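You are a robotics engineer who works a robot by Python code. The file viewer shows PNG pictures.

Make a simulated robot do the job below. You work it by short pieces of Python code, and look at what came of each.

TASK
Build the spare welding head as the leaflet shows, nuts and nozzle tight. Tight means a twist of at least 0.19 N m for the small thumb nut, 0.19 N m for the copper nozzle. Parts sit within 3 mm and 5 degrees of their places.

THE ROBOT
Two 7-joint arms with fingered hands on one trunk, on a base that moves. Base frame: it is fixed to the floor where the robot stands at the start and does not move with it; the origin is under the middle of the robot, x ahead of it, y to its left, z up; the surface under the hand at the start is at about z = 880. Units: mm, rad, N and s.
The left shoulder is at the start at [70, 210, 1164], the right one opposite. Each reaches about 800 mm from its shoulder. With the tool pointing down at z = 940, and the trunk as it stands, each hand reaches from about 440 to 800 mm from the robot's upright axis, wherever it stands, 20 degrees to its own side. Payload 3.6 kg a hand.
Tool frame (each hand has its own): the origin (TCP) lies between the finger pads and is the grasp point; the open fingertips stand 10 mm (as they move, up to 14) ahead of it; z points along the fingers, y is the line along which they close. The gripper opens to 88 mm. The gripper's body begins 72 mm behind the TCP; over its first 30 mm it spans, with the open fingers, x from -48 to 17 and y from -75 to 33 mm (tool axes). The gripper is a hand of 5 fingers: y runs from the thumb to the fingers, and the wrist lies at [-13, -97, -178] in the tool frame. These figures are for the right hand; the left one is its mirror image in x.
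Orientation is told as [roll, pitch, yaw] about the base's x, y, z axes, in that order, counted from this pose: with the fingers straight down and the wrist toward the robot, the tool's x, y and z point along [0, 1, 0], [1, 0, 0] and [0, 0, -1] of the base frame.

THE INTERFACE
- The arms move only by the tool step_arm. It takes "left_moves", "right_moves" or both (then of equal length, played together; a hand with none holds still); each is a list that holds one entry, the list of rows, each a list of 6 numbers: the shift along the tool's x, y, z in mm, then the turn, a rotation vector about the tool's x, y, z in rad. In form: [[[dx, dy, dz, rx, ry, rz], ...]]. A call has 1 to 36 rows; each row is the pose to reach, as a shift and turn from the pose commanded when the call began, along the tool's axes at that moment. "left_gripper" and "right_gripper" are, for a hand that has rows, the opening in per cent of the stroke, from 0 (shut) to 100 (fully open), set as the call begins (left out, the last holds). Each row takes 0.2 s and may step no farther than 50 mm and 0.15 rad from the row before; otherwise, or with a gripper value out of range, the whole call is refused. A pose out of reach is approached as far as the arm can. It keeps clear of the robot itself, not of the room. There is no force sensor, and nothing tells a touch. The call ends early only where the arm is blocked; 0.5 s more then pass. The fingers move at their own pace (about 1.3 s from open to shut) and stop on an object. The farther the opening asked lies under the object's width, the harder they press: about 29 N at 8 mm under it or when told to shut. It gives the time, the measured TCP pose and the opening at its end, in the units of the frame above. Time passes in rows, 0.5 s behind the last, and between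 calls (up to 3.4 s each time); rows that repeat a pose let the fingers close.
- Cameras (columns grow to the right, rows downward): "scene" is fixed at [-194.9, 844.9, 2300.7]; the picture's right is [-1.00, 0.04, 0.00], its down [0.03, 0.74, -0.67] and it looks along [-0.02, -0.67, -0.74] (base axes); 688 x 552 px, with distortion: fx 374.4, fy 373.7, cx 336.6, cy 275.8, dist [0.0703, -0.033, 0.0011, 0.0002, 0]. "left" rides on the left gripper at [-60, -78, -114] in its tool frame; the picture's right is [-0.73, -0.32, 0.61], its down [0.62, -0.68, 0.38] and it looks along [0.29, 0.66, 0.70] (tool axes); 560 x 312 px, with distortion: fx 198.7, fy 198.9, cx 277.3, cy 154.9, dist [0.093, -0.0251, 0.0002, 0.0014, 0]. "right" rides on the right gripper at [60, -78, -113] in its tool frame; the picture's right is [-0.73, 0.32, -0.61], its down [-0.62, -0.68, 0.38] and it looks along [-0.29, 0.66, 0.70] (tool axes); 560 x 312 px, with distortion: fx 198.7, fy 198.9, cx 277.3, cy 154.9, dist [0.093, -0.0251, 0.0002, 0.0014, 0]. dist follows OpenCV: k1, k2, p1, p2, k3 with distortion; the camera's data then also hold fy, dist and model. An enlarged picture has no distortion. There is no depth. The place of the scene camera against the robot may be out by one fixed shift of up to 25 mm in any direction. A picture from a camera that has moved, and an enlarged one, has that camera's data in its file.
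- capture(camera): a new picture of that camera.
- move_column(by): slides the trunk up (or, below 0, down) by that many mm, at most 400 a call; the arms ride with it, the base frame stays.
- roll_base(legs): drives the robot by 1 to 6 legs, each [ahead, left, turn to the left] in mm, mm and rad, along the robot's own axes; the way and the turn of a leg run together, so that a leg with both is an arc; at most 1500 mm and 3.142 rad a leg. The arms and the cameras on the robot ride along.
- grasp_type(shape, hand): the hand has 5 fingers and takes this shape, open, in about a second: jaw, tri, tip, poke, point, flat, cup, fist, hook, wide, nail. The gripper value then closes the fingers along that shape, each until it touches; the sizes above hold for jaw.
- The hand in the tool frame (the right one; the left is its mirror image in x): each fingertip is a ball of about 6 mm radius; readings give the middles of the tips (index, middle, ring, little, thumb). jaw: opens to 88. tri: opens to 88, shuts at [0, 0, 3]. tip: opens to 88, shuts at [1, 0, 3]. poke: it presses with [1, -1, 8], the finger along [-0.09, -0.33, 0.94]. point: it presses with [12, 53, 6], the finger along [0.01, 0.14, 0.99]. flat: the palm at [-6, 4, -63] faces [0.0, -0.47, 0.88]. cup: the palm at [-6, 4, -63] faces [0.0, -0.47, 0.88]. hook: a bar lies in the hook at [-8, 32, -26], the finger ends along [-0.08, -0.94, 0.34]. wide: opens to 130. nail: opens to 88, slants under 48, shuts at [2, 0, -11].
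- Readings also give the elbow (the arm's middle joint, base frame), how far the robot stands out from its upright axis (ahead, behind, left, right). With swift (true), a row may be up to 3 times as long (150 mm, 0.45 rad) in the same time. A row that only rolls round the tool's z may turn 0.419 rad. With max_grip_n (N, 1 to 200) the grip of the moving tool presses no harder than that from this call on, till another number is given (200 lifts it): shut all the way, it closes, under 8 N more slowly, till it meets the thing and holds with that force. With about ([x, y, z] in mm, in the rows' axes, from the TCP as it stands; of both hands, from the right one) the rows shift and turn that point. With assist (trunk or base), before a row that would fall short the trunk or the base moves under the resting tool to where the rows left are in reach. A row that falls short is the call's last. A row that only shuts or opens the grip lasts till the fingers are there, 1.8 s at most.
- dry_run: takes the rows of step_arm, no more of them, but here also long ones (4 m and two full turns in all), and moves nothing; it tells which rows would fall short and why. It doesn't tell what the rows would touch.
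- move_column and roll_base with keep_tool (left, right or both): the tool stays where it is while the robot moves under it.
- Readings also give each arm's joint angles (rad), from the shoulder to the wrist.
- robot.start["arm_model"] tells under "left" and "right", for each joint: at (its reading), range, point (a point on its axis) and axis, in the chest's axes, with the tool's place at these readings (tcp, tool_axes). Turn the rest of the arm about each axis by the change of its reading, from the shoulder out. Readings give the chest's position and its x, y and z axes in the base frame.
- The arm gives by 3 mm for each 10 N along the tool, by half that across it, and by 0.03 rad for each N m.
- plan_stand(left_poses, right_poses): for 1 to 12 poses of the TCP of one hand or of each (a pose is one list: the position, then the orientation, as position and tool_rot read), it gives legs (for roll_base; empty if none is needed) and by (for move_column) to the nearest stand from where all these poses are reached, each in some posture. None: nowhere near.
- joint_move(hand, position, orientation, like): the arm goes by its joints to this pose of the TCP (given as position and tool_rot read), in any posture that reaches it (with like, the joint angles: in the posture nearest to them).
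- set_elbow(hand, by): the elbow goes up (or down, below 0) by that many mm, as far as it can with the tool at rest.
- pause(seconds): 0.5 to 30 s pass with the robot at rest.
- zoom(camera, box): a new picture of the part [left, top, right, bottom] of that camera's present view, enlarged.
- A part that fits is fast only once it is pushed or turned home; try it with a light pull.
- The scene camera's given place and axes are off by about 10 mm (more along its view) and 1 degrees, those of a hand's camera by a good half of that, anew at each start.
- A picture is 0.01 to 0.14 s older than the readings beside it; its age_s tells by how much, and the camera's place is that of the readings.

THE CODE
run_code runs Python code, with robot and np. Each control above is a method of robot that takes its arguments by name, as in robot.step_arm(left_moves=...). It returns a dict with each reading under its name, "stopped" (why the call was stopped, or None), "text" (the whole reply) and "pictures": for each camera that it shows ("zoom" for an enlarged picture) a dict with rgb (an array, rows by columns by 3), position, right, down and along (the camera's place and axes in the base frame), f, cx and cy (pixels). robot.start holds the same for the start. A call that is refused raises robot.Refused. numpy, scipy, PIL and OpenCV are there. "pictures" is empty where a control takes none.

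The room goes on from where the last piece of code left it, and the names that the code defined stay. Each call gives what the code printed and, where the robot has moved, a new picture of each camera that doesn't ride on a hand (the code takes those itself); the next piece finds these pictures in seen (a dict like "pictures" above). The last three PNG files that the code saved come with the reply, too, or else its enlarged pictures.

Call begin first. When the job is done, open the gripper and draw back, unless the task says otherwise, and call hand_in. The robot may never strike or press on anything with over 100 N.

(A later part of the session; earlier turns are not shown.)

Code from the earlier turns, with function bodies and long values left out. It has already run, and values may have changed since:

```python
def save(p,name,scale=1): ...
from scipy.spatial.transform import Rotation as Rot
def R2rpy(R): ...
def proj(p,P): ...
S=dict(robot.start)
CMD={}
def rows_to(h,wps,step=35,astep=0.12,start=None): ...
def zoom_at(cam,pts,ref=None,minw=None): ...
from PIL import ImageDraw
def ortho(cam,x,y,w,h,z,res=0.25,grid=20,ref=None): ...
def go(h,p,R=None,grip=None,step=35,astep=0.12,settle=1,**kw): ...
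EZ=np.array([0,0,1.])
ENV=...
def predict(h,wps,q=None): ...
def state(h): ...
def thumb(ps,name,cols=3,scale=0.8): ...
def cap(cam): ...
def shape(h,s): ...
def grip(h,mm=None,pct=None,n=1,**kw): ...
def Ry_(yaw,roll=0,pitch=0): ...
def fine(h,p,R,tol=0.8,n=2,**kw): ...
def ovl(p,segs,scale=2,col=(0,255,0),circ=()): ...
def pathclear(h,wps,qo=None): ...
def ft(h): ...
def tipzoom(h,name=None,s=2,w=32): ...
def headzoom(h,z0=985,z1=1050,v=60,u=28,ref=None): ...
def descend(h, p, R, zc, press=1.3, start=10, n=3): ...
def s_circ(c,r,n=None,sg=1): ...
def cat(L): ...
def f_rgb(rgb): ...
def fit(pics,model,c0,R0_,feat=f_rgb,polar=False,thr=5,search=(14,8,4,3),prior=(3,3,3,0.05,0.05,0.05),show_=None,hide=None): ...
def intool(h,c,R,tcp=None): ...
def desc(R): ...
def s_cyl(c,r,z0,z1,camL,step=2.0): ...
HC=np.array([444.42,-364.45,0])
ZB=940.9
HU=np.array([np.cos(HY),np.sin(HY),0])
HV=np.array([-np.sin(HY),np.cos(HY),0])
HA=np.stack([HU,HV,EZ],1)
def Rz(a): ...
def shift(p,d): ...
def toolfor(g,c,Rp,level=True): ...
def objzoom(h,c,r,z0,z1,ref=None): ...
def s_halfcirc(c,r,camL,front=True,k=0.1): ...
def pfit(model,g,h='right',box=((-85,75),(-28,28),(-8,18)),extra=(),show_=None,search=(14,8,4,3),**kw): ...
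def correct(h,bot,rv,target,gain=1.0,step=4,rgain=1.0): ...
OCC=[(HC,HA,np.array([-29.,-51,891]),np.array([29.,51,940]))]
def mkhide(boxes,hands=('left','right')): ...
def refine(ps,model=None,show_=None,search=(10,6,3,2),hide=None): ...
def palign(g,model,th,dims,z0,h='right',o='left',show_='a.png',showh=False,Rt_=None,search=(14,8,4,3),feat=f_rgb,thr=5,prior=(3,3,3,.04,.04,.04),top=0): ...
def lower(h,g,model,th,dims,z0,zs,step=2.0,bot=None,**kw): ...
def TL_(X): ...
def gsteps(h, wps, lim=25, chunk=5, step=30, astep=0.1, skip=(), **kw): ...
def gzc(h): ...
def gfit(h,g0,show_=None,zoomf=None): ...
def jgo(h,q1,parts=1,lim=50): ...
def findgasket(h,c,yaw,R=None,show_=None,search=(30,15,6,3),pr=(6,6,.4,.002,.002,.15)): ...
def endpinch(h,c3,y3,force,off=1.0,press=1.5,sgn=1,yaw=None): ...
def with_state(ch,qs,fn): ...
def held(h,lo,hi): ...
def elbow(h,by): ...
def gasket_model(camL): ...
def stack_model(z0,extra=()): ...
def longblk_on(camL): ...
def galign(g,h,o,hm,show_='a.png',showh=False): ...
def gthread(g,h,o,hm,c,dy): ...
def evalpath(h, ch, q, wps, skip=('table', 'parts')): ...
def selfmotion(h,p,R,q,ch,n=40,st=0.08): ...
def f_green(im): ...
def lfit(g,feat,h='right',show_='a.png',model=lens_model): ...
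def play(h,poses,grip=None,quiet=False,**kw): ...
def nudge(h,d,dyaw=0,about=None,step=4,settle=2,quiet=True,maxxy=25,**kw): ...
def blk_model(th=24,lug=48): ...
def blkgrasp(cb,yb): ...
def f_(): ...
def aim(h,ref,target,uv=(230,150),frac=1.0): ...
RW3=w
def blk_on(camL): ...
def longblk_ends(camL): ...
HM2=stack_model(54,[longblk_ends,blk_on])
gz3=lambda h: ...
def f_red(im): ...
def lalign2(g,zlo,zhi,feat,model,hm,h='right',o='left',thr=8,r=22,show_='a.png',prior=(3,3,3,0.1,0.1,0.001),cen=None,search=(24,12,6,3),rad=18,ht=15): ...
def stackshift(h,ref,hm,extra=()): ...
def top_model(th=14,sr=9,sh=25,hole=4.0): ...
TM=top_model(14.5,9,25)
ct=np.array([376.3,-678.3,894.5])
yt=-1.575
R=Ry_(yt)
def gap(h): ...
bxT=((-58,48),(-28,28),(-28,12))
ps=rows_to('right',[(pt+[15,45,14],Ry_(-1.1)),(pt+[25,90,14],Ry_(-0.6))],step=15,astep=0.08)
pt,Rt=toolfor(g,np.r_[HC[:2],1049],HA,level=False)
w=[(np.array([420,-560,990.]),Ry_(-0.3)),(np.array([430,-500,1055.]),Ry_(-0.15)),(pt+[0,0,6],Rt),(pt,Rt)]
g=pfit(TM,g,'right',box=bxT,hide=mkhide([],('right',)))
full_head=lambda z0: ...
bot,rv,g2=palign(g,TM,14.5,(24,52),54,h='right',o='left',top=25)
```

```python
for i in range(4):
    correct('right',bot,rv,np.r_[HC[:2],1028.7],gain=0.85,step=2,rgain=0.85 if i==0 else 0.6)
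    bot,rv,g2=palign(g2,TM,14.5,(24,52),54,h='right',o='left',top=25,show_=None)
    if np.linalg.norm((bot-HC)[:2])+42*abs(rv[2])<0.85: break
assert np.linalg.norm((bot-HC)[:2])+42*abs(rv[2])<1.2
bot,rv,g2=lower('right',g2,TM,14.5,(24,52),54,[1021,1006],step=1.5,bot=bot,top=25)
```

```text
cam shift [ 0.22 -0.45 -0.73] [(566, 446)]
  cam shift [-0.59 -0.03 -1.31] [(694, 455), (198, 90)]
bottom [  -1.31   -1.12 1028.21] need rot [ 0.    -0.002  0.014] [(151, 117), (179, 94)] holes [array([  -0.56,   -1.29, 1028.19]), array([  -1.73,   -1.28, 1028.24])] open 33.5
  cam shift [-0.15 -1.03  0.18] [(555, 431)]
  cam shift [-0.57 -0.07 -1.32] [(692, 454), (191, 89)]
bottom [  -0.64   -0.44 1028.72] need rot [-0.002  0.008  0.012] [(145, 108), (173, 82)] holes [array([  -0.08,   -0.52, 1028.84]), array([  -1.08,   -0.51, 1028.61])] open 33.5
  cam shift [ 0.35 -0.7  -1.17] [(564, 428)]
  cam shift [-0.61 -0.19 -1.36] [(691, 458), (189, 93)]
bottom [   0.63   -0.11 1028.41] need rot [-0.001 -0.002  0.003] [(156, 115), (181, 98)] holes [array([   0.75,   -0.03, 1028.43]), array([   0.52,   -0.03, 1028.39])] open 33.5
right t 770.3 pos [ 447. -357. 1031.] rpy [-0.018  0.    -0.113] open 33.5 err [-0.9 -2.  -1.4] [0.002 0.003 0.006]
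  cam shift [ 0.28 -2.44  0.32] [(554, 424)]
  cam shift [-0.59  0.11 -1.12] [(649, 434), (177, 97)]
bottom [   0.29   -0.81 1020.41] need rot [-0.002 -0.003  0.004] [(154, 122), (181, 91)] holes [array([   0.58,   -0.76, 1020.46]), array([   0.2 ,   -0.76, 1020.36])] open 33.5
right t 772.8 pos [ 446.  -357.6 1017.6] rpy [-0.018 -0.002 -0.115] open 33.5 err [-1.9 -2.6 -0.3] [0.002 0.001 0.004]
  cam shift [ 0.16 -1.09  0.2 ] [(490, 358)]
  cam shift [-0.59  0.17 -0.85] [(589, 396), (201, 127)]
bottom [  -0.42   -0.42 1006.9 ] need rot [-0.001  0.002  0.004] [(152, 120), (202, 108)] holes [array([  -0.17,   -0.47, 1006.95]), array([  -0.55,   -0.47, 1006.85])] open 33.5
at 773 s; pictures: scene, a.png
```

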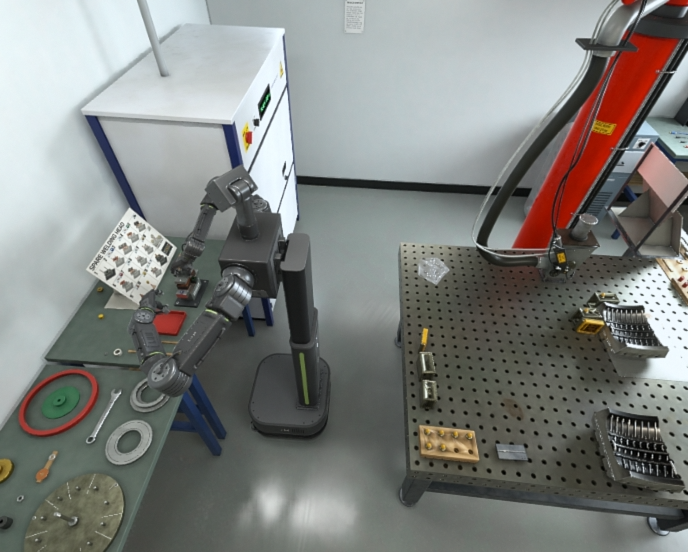

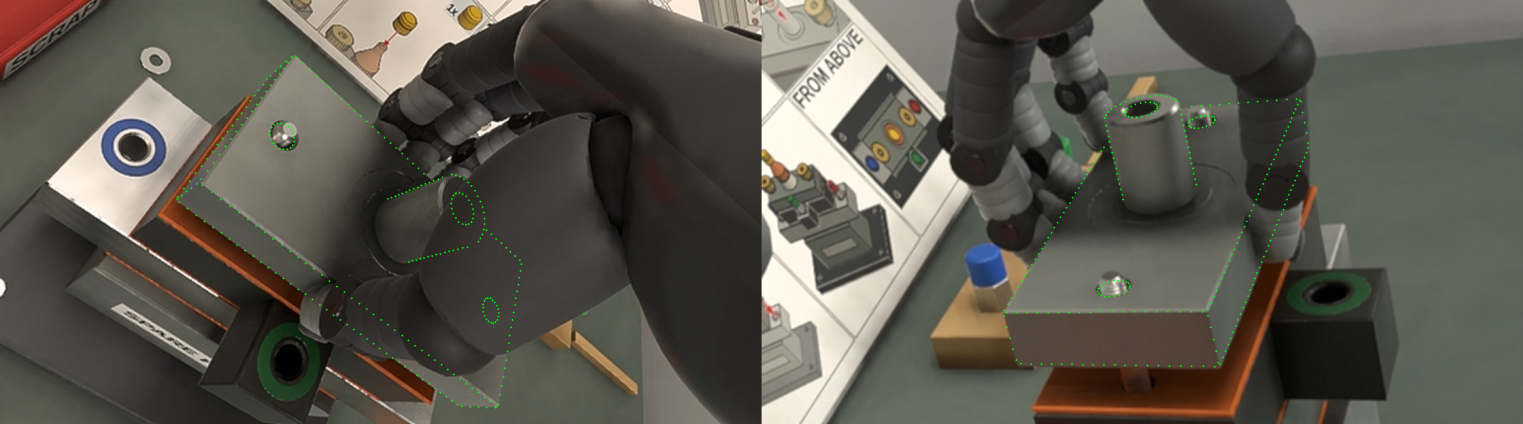

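```python
nudge('right',[0.5,0.7,0],step=1)
bot,rv,g2=lower('right',g2,TM,14.5,(24,52),54,[999,993.6],step=1.5,bot=bot,top=25,show_='b.png')
if bot[2]<996.5:
    grip('right',60,n=3)
    nudge('right',[0,0,55],step=12)
    gsteps('right',[(np.array([420,-470,1085.]),Ry_(0.3)),RW3],lim=15)
    rr,rl=cap('right'),cap('left'); ex=[(HC*[1,1,0],HA,np.array([-23,-51,995.]),np.array([23,51,1008.]))]
    dl,dr=stackshift('left',rl,HM2,ex),stackshift('right',rr,HM2,ex)
    a=headzoom('right',965,1035,56,30,rr); b=headzoom('left',965,1035,56,30,rl)
    c,Rp,info=fit([shift(a,dr),shift(b,dl)],TM,np.r_[HC[:2],1009],HA,prior=(3,3,3,.04,.04,.04),hide=mkhide([]),show_='a.png'); print(c-HC,desc(Rp),info)
```

```text
right t 775.3 pos [ 448.1 -357.2 1010.3] rpy [-0.018  0.    -0.115] open 33.5 err [-0.3 -2.9  0.3] [0.002 0.003 0.004]
  cam shift [-0.7  -1.42 -0.9 ] [(439, 329)]
  cam shift [-0.64  0.15 -0.96] [(540, 356), (204, 122)]
bottom [  0.04   0.03 999.25] need rot [-0.    -0.001  0.003] [(148, 113), (193, 117)] holes [array([  0.17,   0.04, 999.24]), array([ -0.09,   0.04, 999.25])] open 33.5
right t 777.2 pos [ 447.2 -356.1 1007. ] rpy [-0.021 -0.011 -0.113] open 22.6 err [-1.2 -1.8  2.6] [-0.002 -0.007  0.005]
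  cam shift [-0.89 -0.25  0.36] [(429, 305)]
  cam shift [-0.98  1.27 -0.26] [(517, 316), (204, 113)]
bottom [ -1.38   3.32 997.99] need rot [ 0.001 -0.004  0.011] [(119, 50), (186, 146)] holes [array([ -1.31,   3.11, 997.92]), array([ -2.28,   3.11, 998.05])] open 22.6
not following
at 777 s; pictures: scene, b.png
```

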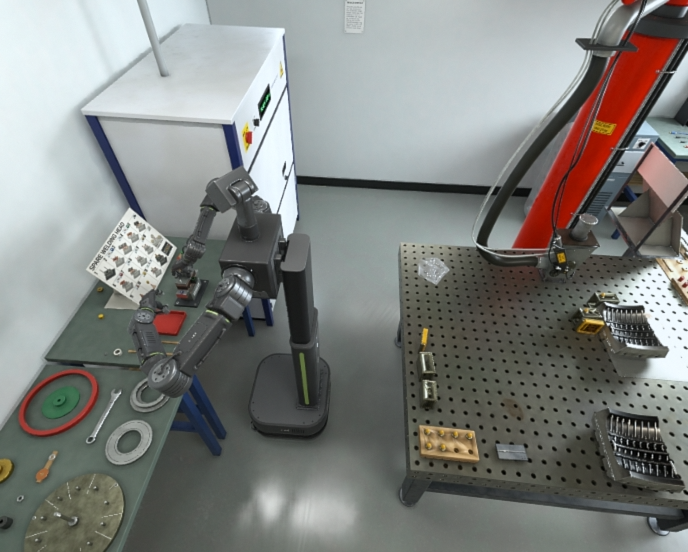

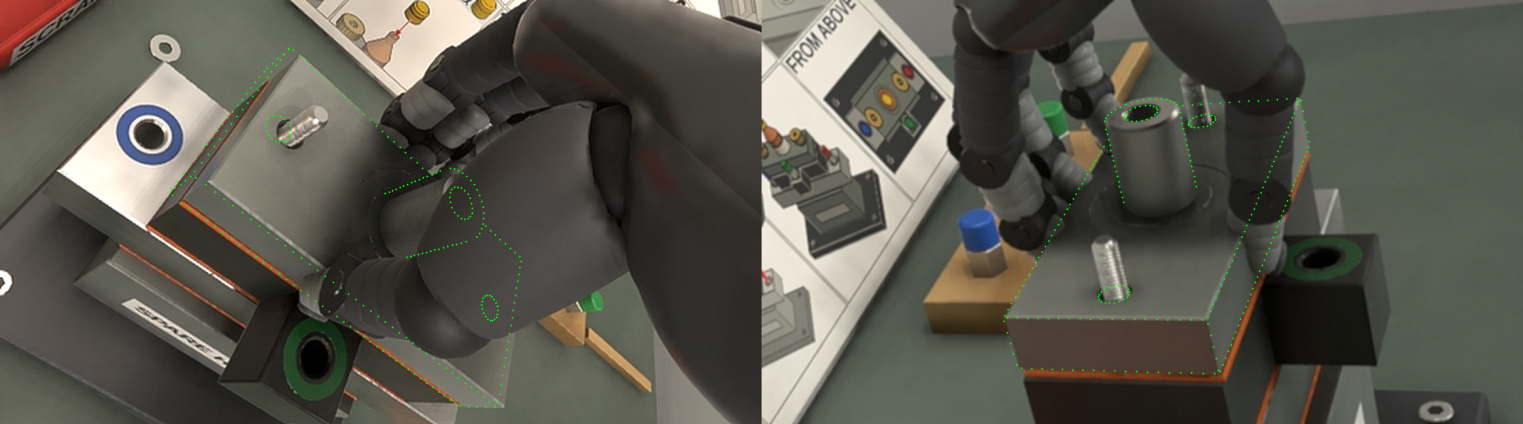

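```python
nudge('right',[0,0,1.5],step=2,settle=0)
grip('right',62,n=4)
nudge('right',[0,0,55],step=12)
gsteps('right',[(np.array([420,-470,1085.]),Ry_(0.3)),RW3],lim=15)
rr,rl=cap('right'),cap('left'); ex=[(HC*[1,1,0],HA,np.array([-23,-51,995.]),np.array([23,51,1008.]))]
dl,dr=stackshift('left',rl,HM2,ex),stackshift('right',rr,HM2,ex)
a=headzoom('right',965,1035,56,30,rr); b=headzoom('left',965,1035,56,30,rl)
c,Rp,info=fit([shift(a,dr),shift(b,dl)],TM,np.r_[HC[:2],1009],HA,prior=(3,3,3,.04,.04,.04),hide=mkhide([]),show_='a.png'); print(c-HC,desc(Rp),info)
save(objzoom('right',HC-HV*42,22,990,1028,rr),'b.png',2)
```

```text
right opening 61.8 [[4.6, 36.9, 3.2], [-9.3, 37.5, 3.6], [-0.7, -37.8, 2.5]]
right t 785.1 pos [ 387.2 -528.7 1089.2] rpy [ 0.222 -0.275  0.611] open 61.8 err [ 0.6 -2.4  0.5] [-0.004 -0.002  0.004]
   [1.733, 1.623, -2.108, 1.955, 2.36, -0.585, -0.962] {'cab': (63, 'fore')}
  cam shift [ 1.41  2.41 -0.14] [(509, 354)]
  cam shift [ 0.36 -0.43 -1.46] [(620, 458)]
[  -0.214   -0.4   1009.68 ] yaw -0.1357 tilt [-0.    -0.002] [(270, 201), (261, 134)]
at 785 s; pictures: scene, a.png, b.png
```

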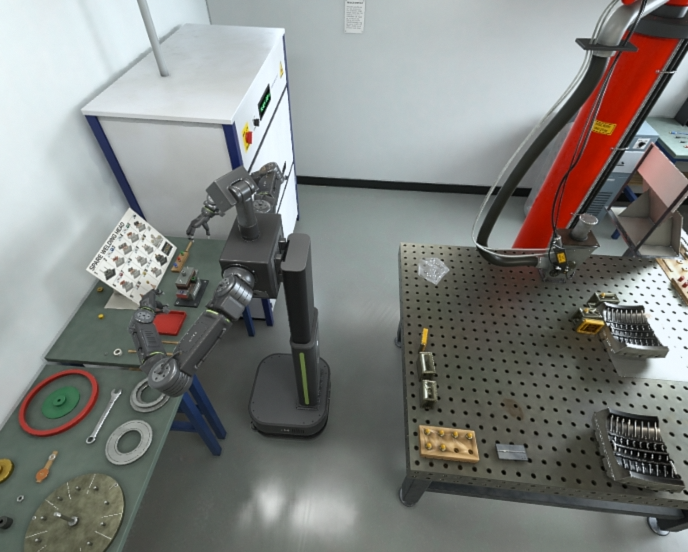

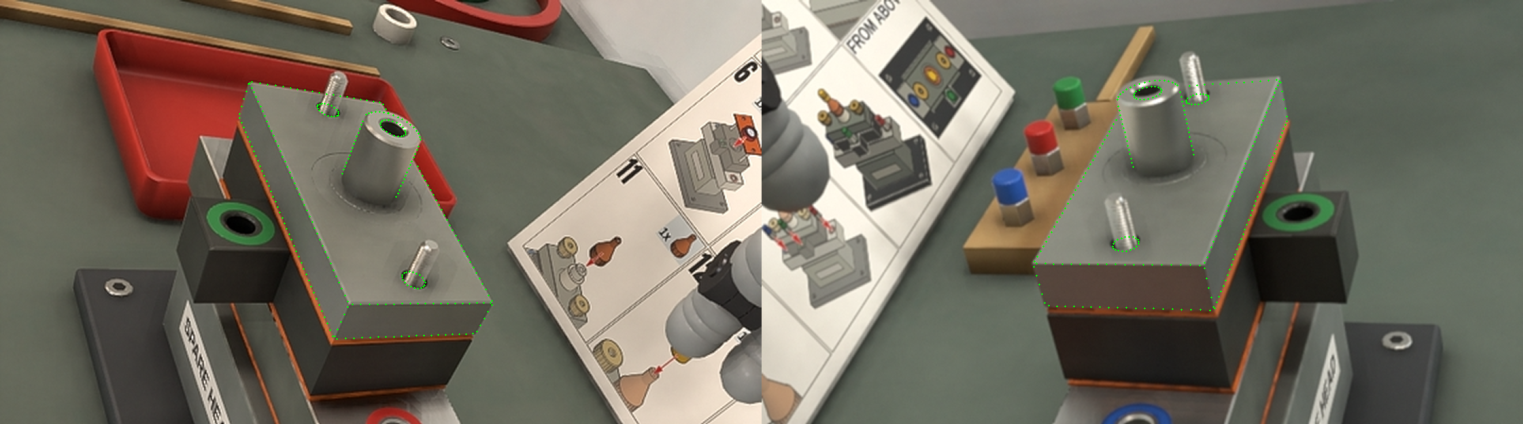

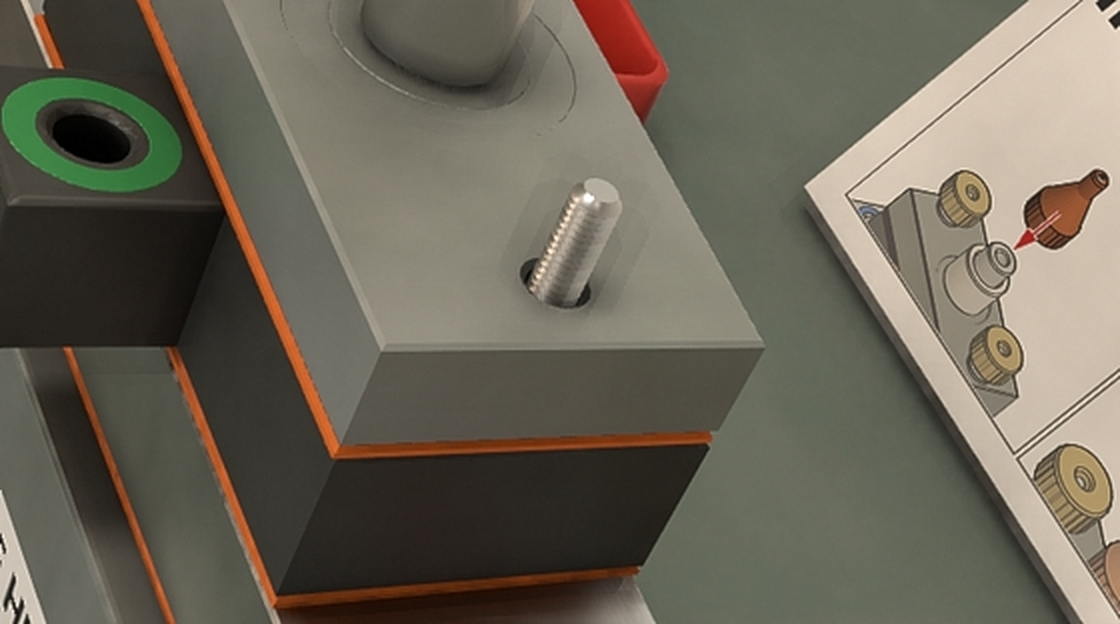

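```python
TPc=HA.T@(c-np.r_[HC[:2],ZB]); TPR=HA.T@Rp; ZT=1009.6
def top_on(camL):
    X,T=TM(TPR.T@(camL-TPc)); return X@TPR.T+TPc,T@TPR.T
def blk_side(camL):
    X,T=blk_on(camL); k=(X[:,0]<-25)|(X[:,0]*np.sign(camL[0])>22)|(X[:,1]*np.sign(camL[1])>50); return X[k],T[k]
HM3=stack_model(70,[longblk_ends,blk_side,top_on]); full_head=lambda z0:HM3
OCC.append(ex[0]); OCC.append((HC*[1,1,0],HA,np.array([-6.3,-6.3,1010.]),np.array([6.3,6.3,1033.])))
ENV['blk2']=(HC*[1,1,0],HA,[-24,-52,968],[24,52,1010]); ENV['stub']=(HC*[1,1,0],HA,[-9,-9,1010],[9,9,1035])
shape('left','nail'); grip('left',22,max_grip_n=200)
WA_=np.array([542.9,-287.8,879.8]); R=Ry_(-1.1)
w=[(np.array([520,-230,1060.]),Ry_(-1.05,-0.1,-0.1)),(WA_+[0,10,70],R)]
print(pathclear('left',w)); gsteps('left',w,lim=20)
r=cap('left'); save(r,'a.png',2)
im,p=ortho('left',545,-280,140,150,881,res=0.2,ref=r); im.save('b.png')
z=objzoom('left',WA_,14,879,883,r); save(z,'c.png',2)
```

```text
left nail None 85.9 [[-0.4, 48.0, 2.0], [7.8, -1.6, -37.1], [21.3, -6.7, -47.3], [30.1, -7.1, -52.0], [0.2, -50.5, 0.5]]
left opening 22.0 [[-1.9, 16.9, -10.0], [7.5, -2.4, -40.2], [-1.4, -18.4, -12.1]]
({'table': 56, 'cab': 484, 'wall': 342, 'leaf': 52, 'head': 60, 'tray': 31, 'parts': 218, 'studL': 71, 'studR': 132, 'blk1': 50, 'gusL': 71, 'gusR': 275, 'blk2': 55, 'lug': 116, 'stub': 94, 'arm': 226, 'torso': 169, 'headcam': 219}, np.float64(0.1))
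left t 792.2 pos [ 541.3 -281.6  946.6] rpy [-0.005  0.    -1.1  ] open 22.1 err [-1.6 -3.8 -3.2] [-0.002  0.004 -0.   ]
   [1.196, 0.269, -1.724, 1.293, 1.15, -0.599, 0.202] {'table': (77, 'fing'), 'leaf': (74, 'fing'), 'head': (64, 'fing'), 'tray': (53, 'fing'), 'studL': (69, 'cam'), 'blk1': (51, 'fing'), 'gusL': (79, 'fing'), 'blk2': (52, 'fing')}
at 792 s; pictures: scene, a.png, b.png, c.png
```

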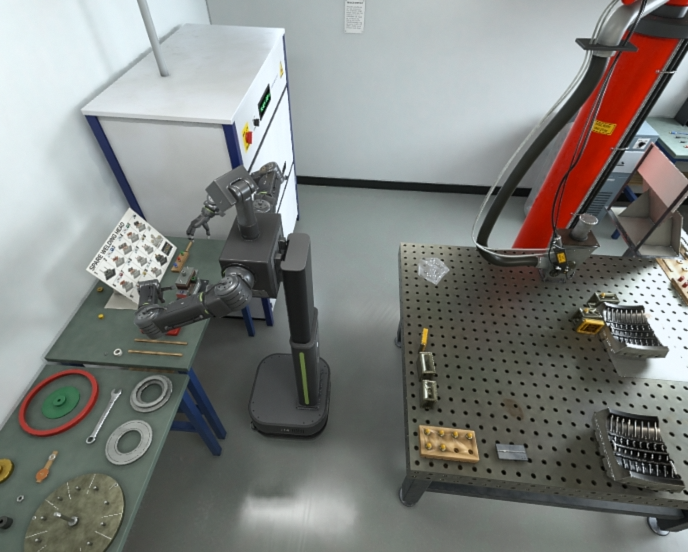

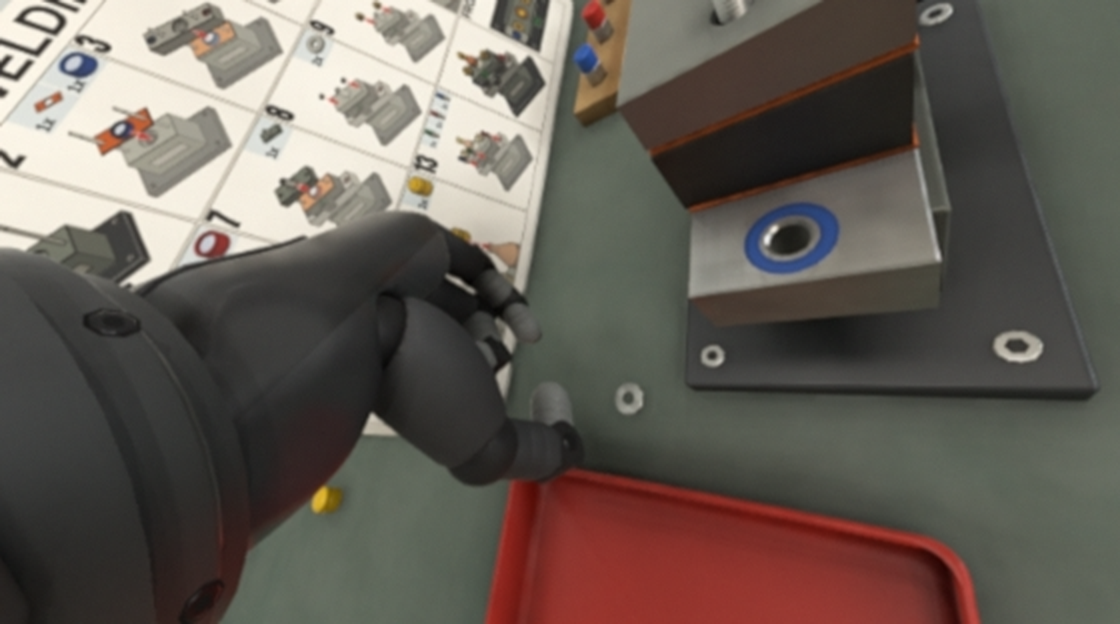

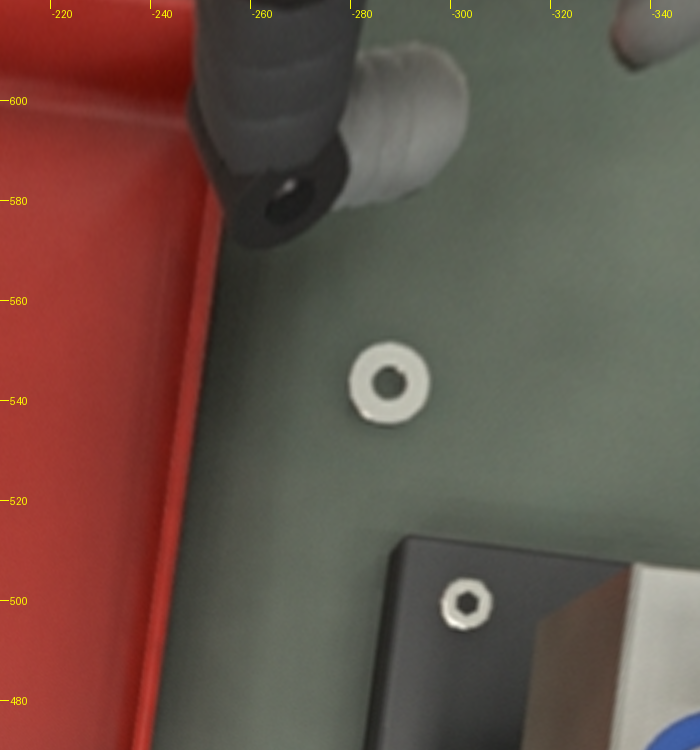

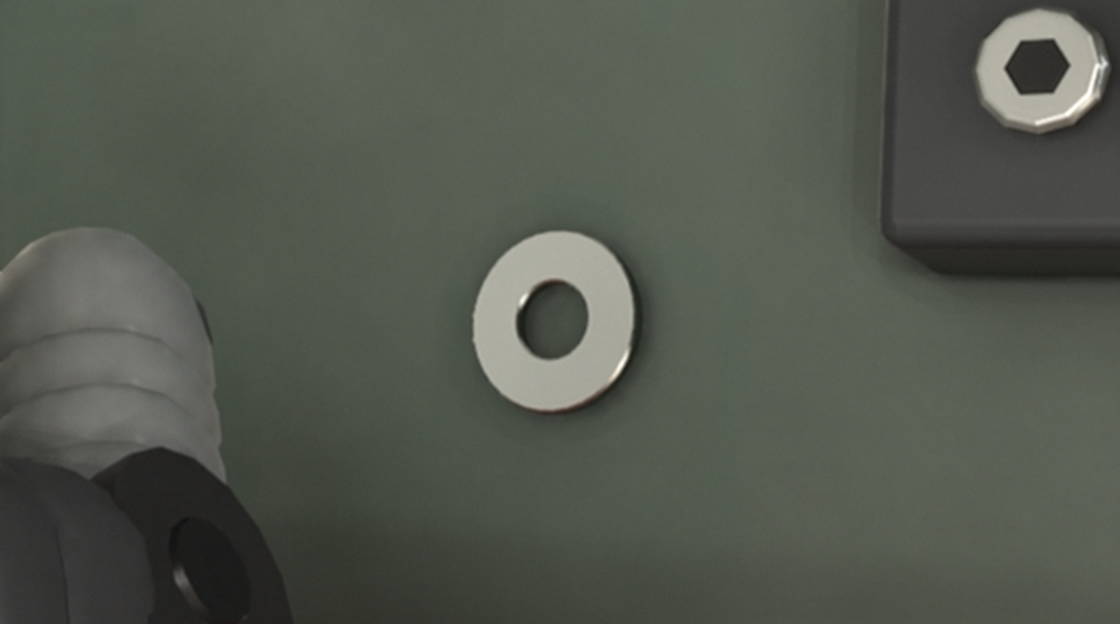

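```python
def washer_model(camL): return cat([s_circ([0,0,0],8,40),s_circ([0,0,0],3.5,24)])
def findwasher(h,c,show_=None,search=(24,12,6,3),r=14):
    z=objzoom(h,c,r,879,883)
    c,Rp,info=fit([z],washer_model,[c[0],c[1],881.4],np.eye(3),f_rgb,False,6,search=search,prior=(4,4,0.2,.001,.001,.001),show_=show_,hide=mkhide([],(h,))); print('washer',c,info); return c
cw=findwasher('left',[543.5,-287.9])
grip('left',19,n=2); R=Ry_(-0.95)
def nailpose(h,c,R,z=876.5):
    F=np.array(S[h+'_fingertips']); sx=1 if h=='right' else -1
    p=np.array(c,float)-R[:,0]*sx*1.4-R[:,1]*(-0.5); p[2]=z; return p
pw=nailpose('left',cw,R)
go('left',pw+[0,-3,40],R,step=15,quiet=True); fine('left',pw+[0,0,16],R,n=1,step=10); state('left')
cw=findwasher('left',cw,show_='a.png'); save(cap('left'),'b.png',2)
save(objzoom('right',[530,-275],45,880,950),'c.png',2)
```

```text
washer [ 543.025 -287.463  881.349] [(64, 62)]
left opening 19.7 [[-2.3, 15.5, -11.0], [6.5, -2.1, -39.3], [-2.4, -15.7, -12.6]]
left at [ 543.6 -286.7  894. ] off [-0.9  0.4  1.5] [ 0.002 -0.002 -0.004] open 19.9
left q [1.093, 0.192, -1.738, 1.155, 0.927, -0.546, 0.438] elbow [375.1, 34.7, 1194.8] {'table': (22, 'fing'), 'cab': (490, 'fing'), 'wall': (346, 'fing'), 'leaf': (42, 'fing'), 'head': (49, 'fing'), 'tray': (2, 'fing'), 'parts': (219, 'fing'), 'studL': (41, 'cam'), 'studR': (124, 'cam'), 'blk1': (27, 'cam'), 'gusL': (75, 'fing'), 'gusR': (280, 'fing'), 'blk2': (33, 'cam'), 'lug': (75, 'cam'), 'stub': (76, 'cam')}
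washer [ 542.438 -287.678  881.387] [(52, 43)]
at 796 s; pictures: scene, a.png, b.png, c.png
```

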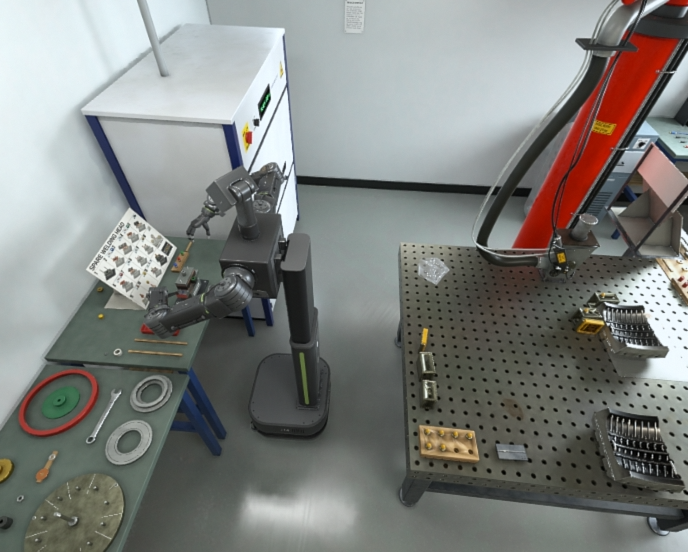

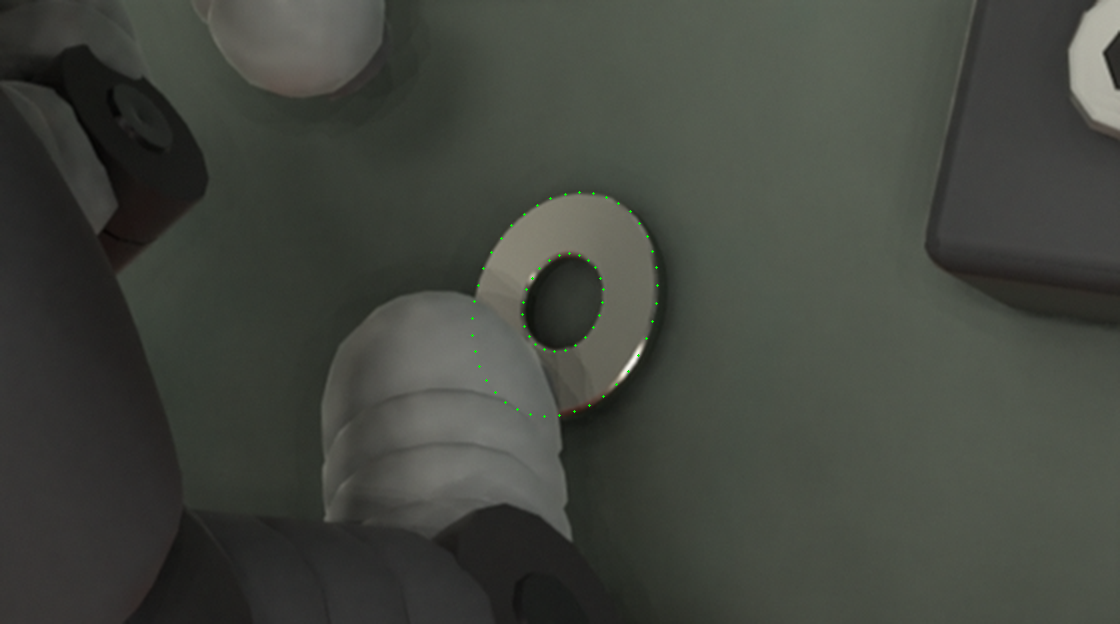

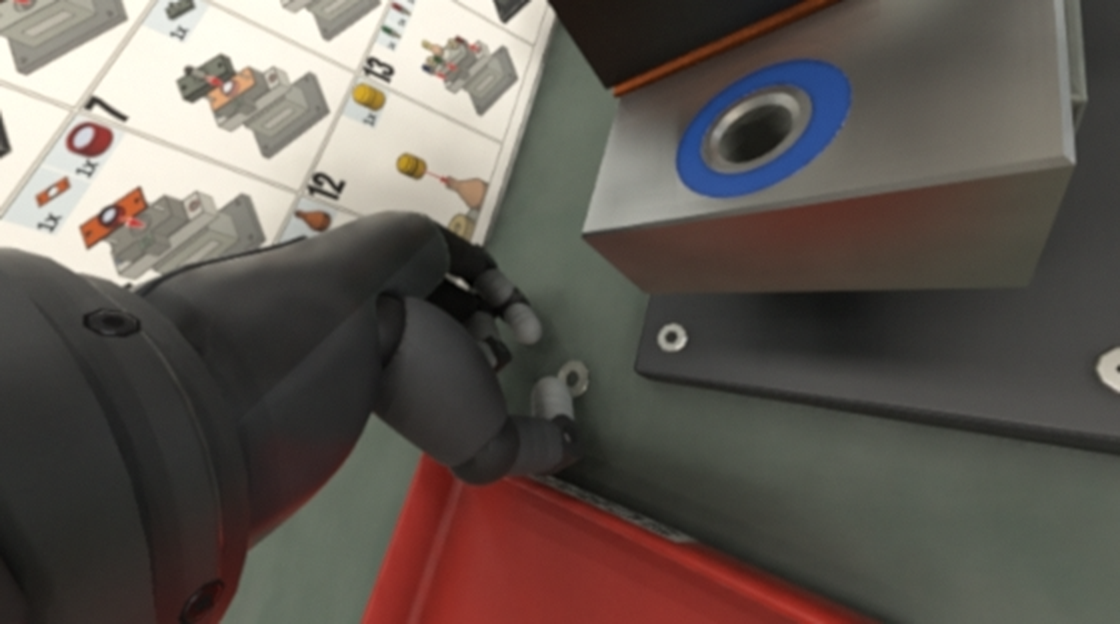

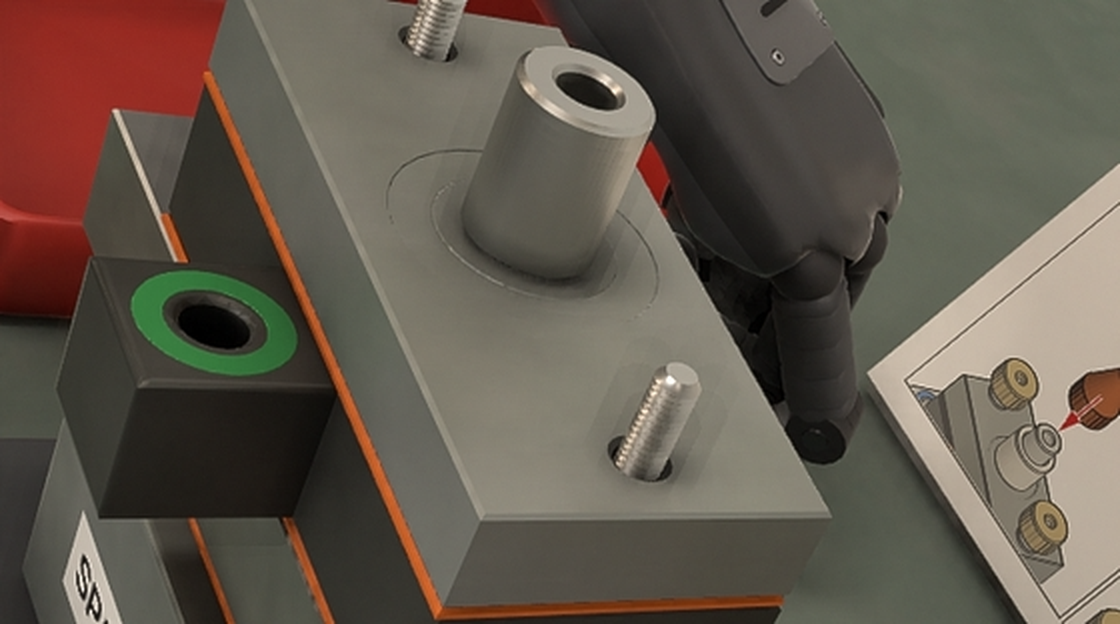

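```python
def nailpose(h,c,R,z=876.0):
    sx=1 if h=='right' else -1
    p=np.array(c,float)-R[:,0]*sx*2.0-R[:,1]*(-0.3); p[2]=z; return p
cw=np.array([542.7,-287.6,881.4]); pw=nailpose('left',cw,R)
descend('left',pw,R,876.0,press=2.0); z0_=tipzoom('left',w=22)
grip('left',pct=0,n=6,max_grip_n=5); z1_=tipzoom('left',w=22)
nudge('left',[0,0,4],step=1,settle=0); nudge('left',[0,0,6],step=3); print(S['left_opening'],ft('left'))
def wfit(h,g,show_=None,model=washer_model):
    z=tipzoom(h,w=20); t,R=z['tcp']
    c,Rp,info=fit([z],model,t+R@g[0],R@g[1],f_rgb,False,6,search=(20,10,5,3),prior=(2,2,1,.15,.15,.001),show_=show_,hide=mkhide([],(h,)))
    a,b=intool(h,c,Rp,z['tcp']); print('t',S['t'],'in hand',a.round(2),'tilt',Rp[:2,2].round(3),info,S[h+'_opening']); return a,b
g=wfit('left',(np.array([-2,0,-5.5]),np.diag([1.,-1,-1])),show_='a.png')
thumb([z0_,z1_],'b.png',2,1.3)
```

```text
descend: bias [0.3 0.6 1.8] now [ 543.1 -287.6  875.1] cmd [ 544.5 -286.7  874. ]
left opening 10.1 [[-3.7, 9.9, -11.0], [7.0, -2.5, -46.7], [-3.0, -13.9, -11.1]]
9.0 [[-3.1, 9.0, -10.0], [-3.0, -13.9, -11.1]]
t 803.3 in hand [-0.23 -1.87 -5.54] tilt [-0.104 -0.06 ] [(25, 14)] 9.0
at 803 s; pictures: scene, a.png, b.png
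```

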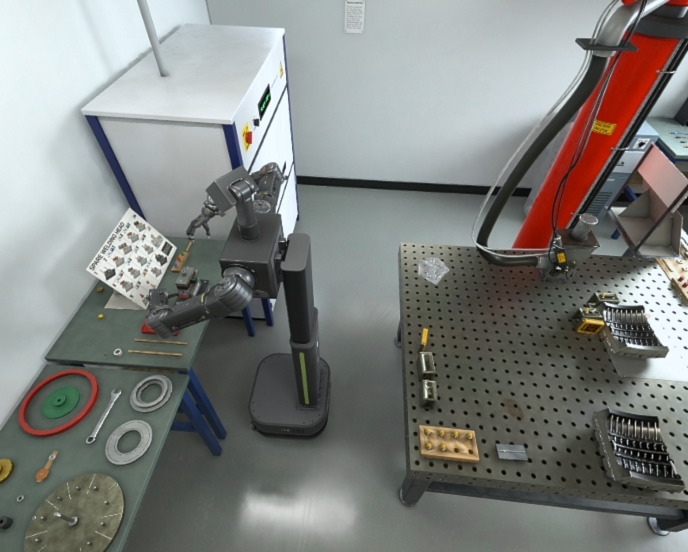

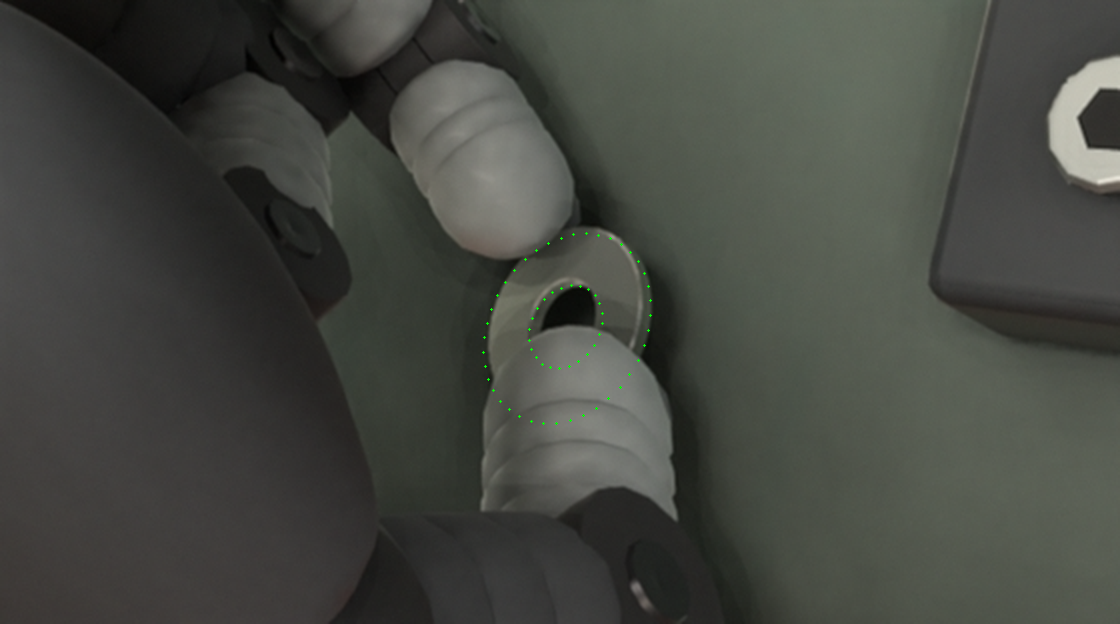

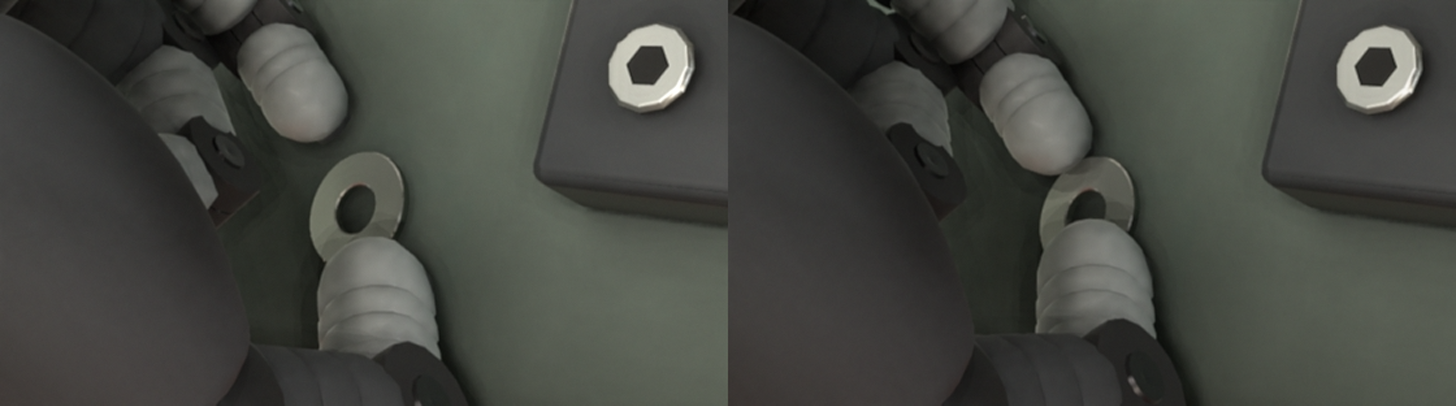

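```python
def washer_model(camL): 
    return cat([s_circ([0,0,0],7.9,40),s_circ([0,0,0],3.6,24),s_halfcirc([0,0,-1.6],7.9,camL,True)])
def wfit(h,g,show_=None,model=washer_model):
    z=tipzoom(h,w=20); t,R=z['tcp']; best=None
    for ro in(-0.35,-0.15,0,0.15,0.35):
        R0=R@Rot.from_rotvec([0,ro,0]).as_matrix()@np.diag([1.,-1,-1])
        c,Rp,info=fit([z],model,t+R@g[0],R0,f_rgb,False,5,search=(16,8,4,3),prior=(2,2,.7,.1,.1,.001))
        if best is None or info[0][1]>best[0]: best=(info[0][1],c,Rp)
    c,Rp,info=fit([z],model,best[1],best[2],f_rgb,False,5,search=(4,3),prior=(2,2,.7,.1,.1,.001),show_=show_)
    a,b=intool(h,c,Rp,z['tcp']); print('t',S['t'],'in hand',a.round(2),'tilt',Rp[:2,2].round(3),info,S[h+'_opening']); return a,b
g=wfit('left',(np.array([-2.5,-2,-5.]),None),show_='a.png')
p0=CMD['left'][0]
ps=rows_to('left',[(p0+[15,-12,4],R),(p0+[22,-10,14],Ry_(-1.1)),(p0+[10,-8,8],R)],step=10,astep=0.08); play('left',ps+[ps[-1]]*2)
g=wfit('left',g,show_='b.png'); print(ft('left'))
```

```text
t 803.3 in hand [-0.27 -1.91 -5.45] tilt [-0.106  0.03 ] [(44, 22)] 9.0
left t 805.1 pos [ 554.3 -294.   890.8] rpy [-0.003  0.001 -0.95 ] open 8.9 err [-0.2  0.7 -1.2] [-0.001  0.003  0.   ]
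t 805.1 in hand [-2.05 -1.31 -5.53] tilt [-0.025  0.029] [(45, 26)] 8.9
[[-3.1, 9.0, -10.0], [-3.0, -13.9, -11.1]]
at 805 s; pictures: scene, a.png, b.png
```

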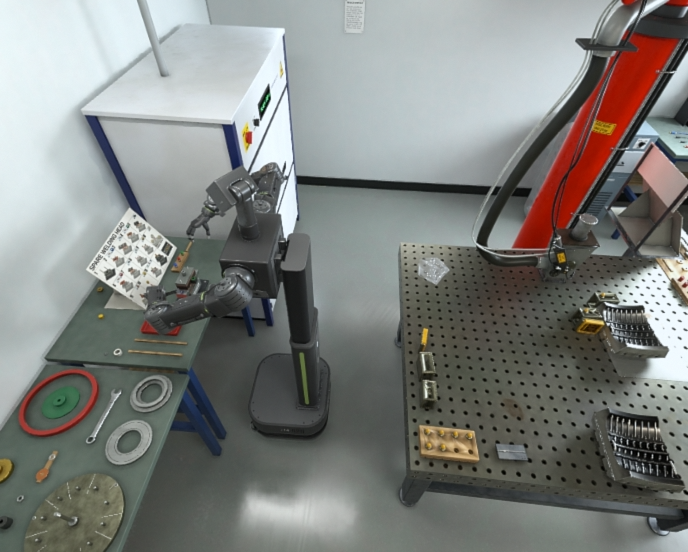

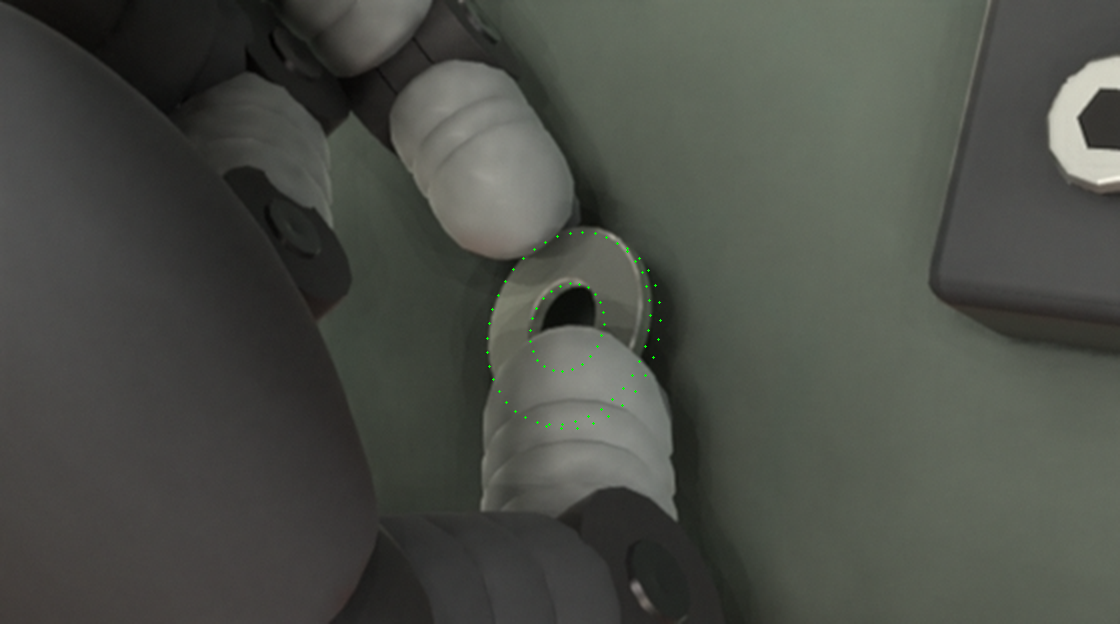

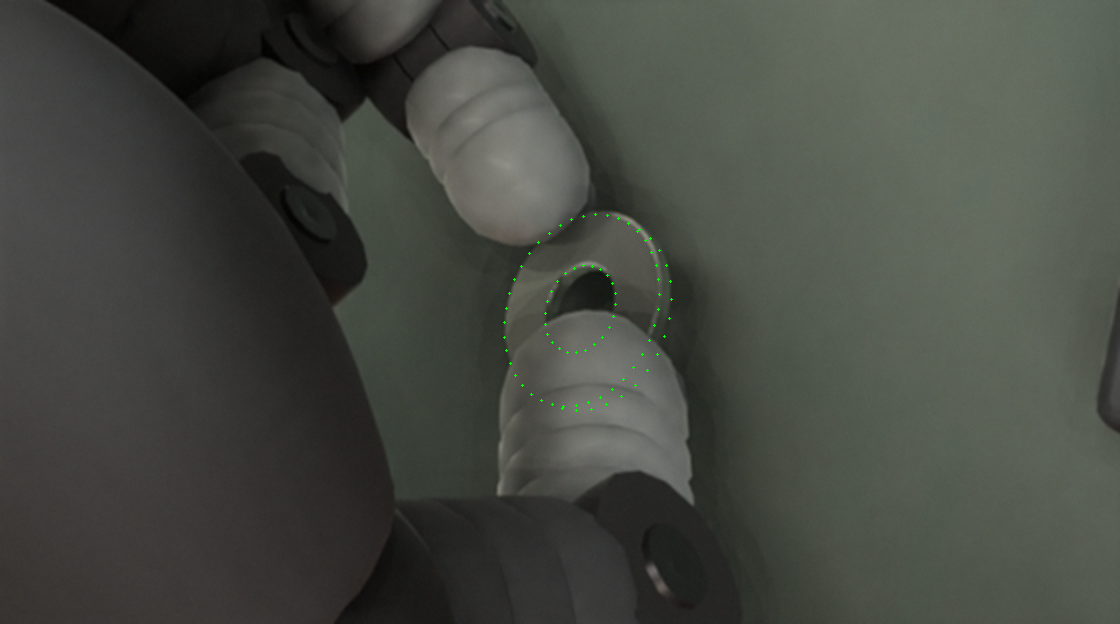

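```python
SL=HC*[1,1,0]+42*HV; SR=HC*[1,1,0]-42*HV
Rw=Ry_(-0.6); gw=np.array([-2.3,-1.6,-5.5]); pt=np.r_[SL[:2],1033]-Rw@gw
p0=CMD['left'][0]
w=[(p0+[0,0,20],R,12),(np.r_[545,-290,1000],R,25),(np.r_[520,-295,1042],Ry_(-0.8),25),(pt+[0,0,12],Rw,22),(pt,Rw,8)]
print(pathclear('left',[x[:2] for x in w]))
ps=rows_to('left',w,astep=0.08); play('left',ps+[ps[-1]]*2); held('left',6,12)
def walign(h,o,gw,stud,show_='a.png',model=washer_model,Rp0=None,r=13,zr=(-14,3),feat=f_rgb,thr=5,prior=(2,2,2,.15,.15,.001),rad=9,ht=1,search=(20,10,5,3)):
    rh,ro=cap(h),cap(o); tt,Rt=rh['tcp']; c0=tt+Rt@gw
    big=lambda hh,ref:zoom_at(hh,[HC+HU*a+HV*b+EZ*c for a in(-46,26) for b in(-62,62) for c in(960,1035)],ref)
    a,A,b,B=objzoom(h,c0,r,c0[2]+zr[0],c0[2]+zr[1],rh),big(h,rh),objzoom(o,c0,r,c0[2]+zr[0],c0[2]+zr[1],ro),big(o,ro)
    hd=mkhide(OCC+[(c0,np.eye(3),np.array([-rad,-rad,-3.]),np.array([rad,rad,ht]))])
    dh=refine([A],HM3,hide=hd); do=refine([B],HM3,hide=hd)
    a,b=shift(a,dh),shift(b,do)
    c,Rp,info=fit([a,b],model,c0+dh,np.eye(3) if Rp0 is None else Rp0,feat,False,thr,search=search,prior=prior,hide=mkhide([]))
    if show_:
        ims=[]
        for p in(a,b):
            im=ovl(p,[],2); d=ImageDraw.Draw(im); XX,_=model(Rp.T@(p['position']-c))
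            for u,v in (proj(p,c+XX@Rp.T)+0.5)*2-0.5: d.ellipse([u-1.5,v-1.5,u+1.5,v+1.5],fill=(0,255,0))
            XX,_=cat([s_cyl(stud[:2],3,1010,1024,p['position'],1.0),s_circ([*stud[:2],1025],2.2)])
            for u,v in (proj(p,XX)+0.5)*2-0.5: d.ellipse([u-1.5,v-1.5,u+1.5,v+1.5],fill=(255,0,255))
            ims.append({'rgb':np.array(im)})
        thumb(ims,show_,2,0.68)
    print('centre',(c-stud*[1,1,0]).round(2),'tilt',Rp[:2,2].round(3),info,'open',S[h+'_opening'],'t',S['t'])
    return c,Rp,Rt.T@(c-dh-tt)
c,Rp,gw2=walign('left','right',gw,SL); print(gw2)
```

```text
({'table': 18, 'cab': 444, 'wall': 325, 'leaf': 19, 'head': 60, 'tray': -7, 'parts': 202, 'studL': -7, 'studR': 60, 'blk1': 38, 'gusL': 53, 'gusR': 258, 'blk2': 9, 'lug': 43, 'stub': 19, 'arm': 140, 'torso': 153, 'headcam': 219}, np.float64(0.1))
left t 808.3 pos [ 451.9 -321.1 1028.4] rpy [ 0.002  0.001 -0.604] open 8.9 err [-0.6  0.7  0.9] [ 0.002 -0.    -0.004]
  opening 8.9 t 808.3
  cam shift [-0.05 -0.13 -0.54] [(1168, 776)]
  cam shift [ 0.59 -1.16 -1.77] [(1143, 905)]
centre [   0.63    0.87 1031.87] tilt [-0.024 -0.049] [(38, 29), (62, 50)] open 8.9 t 808.3
[-1.324 -0.676 -4.008]
at 808 s; pictures: scene, a.png
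```

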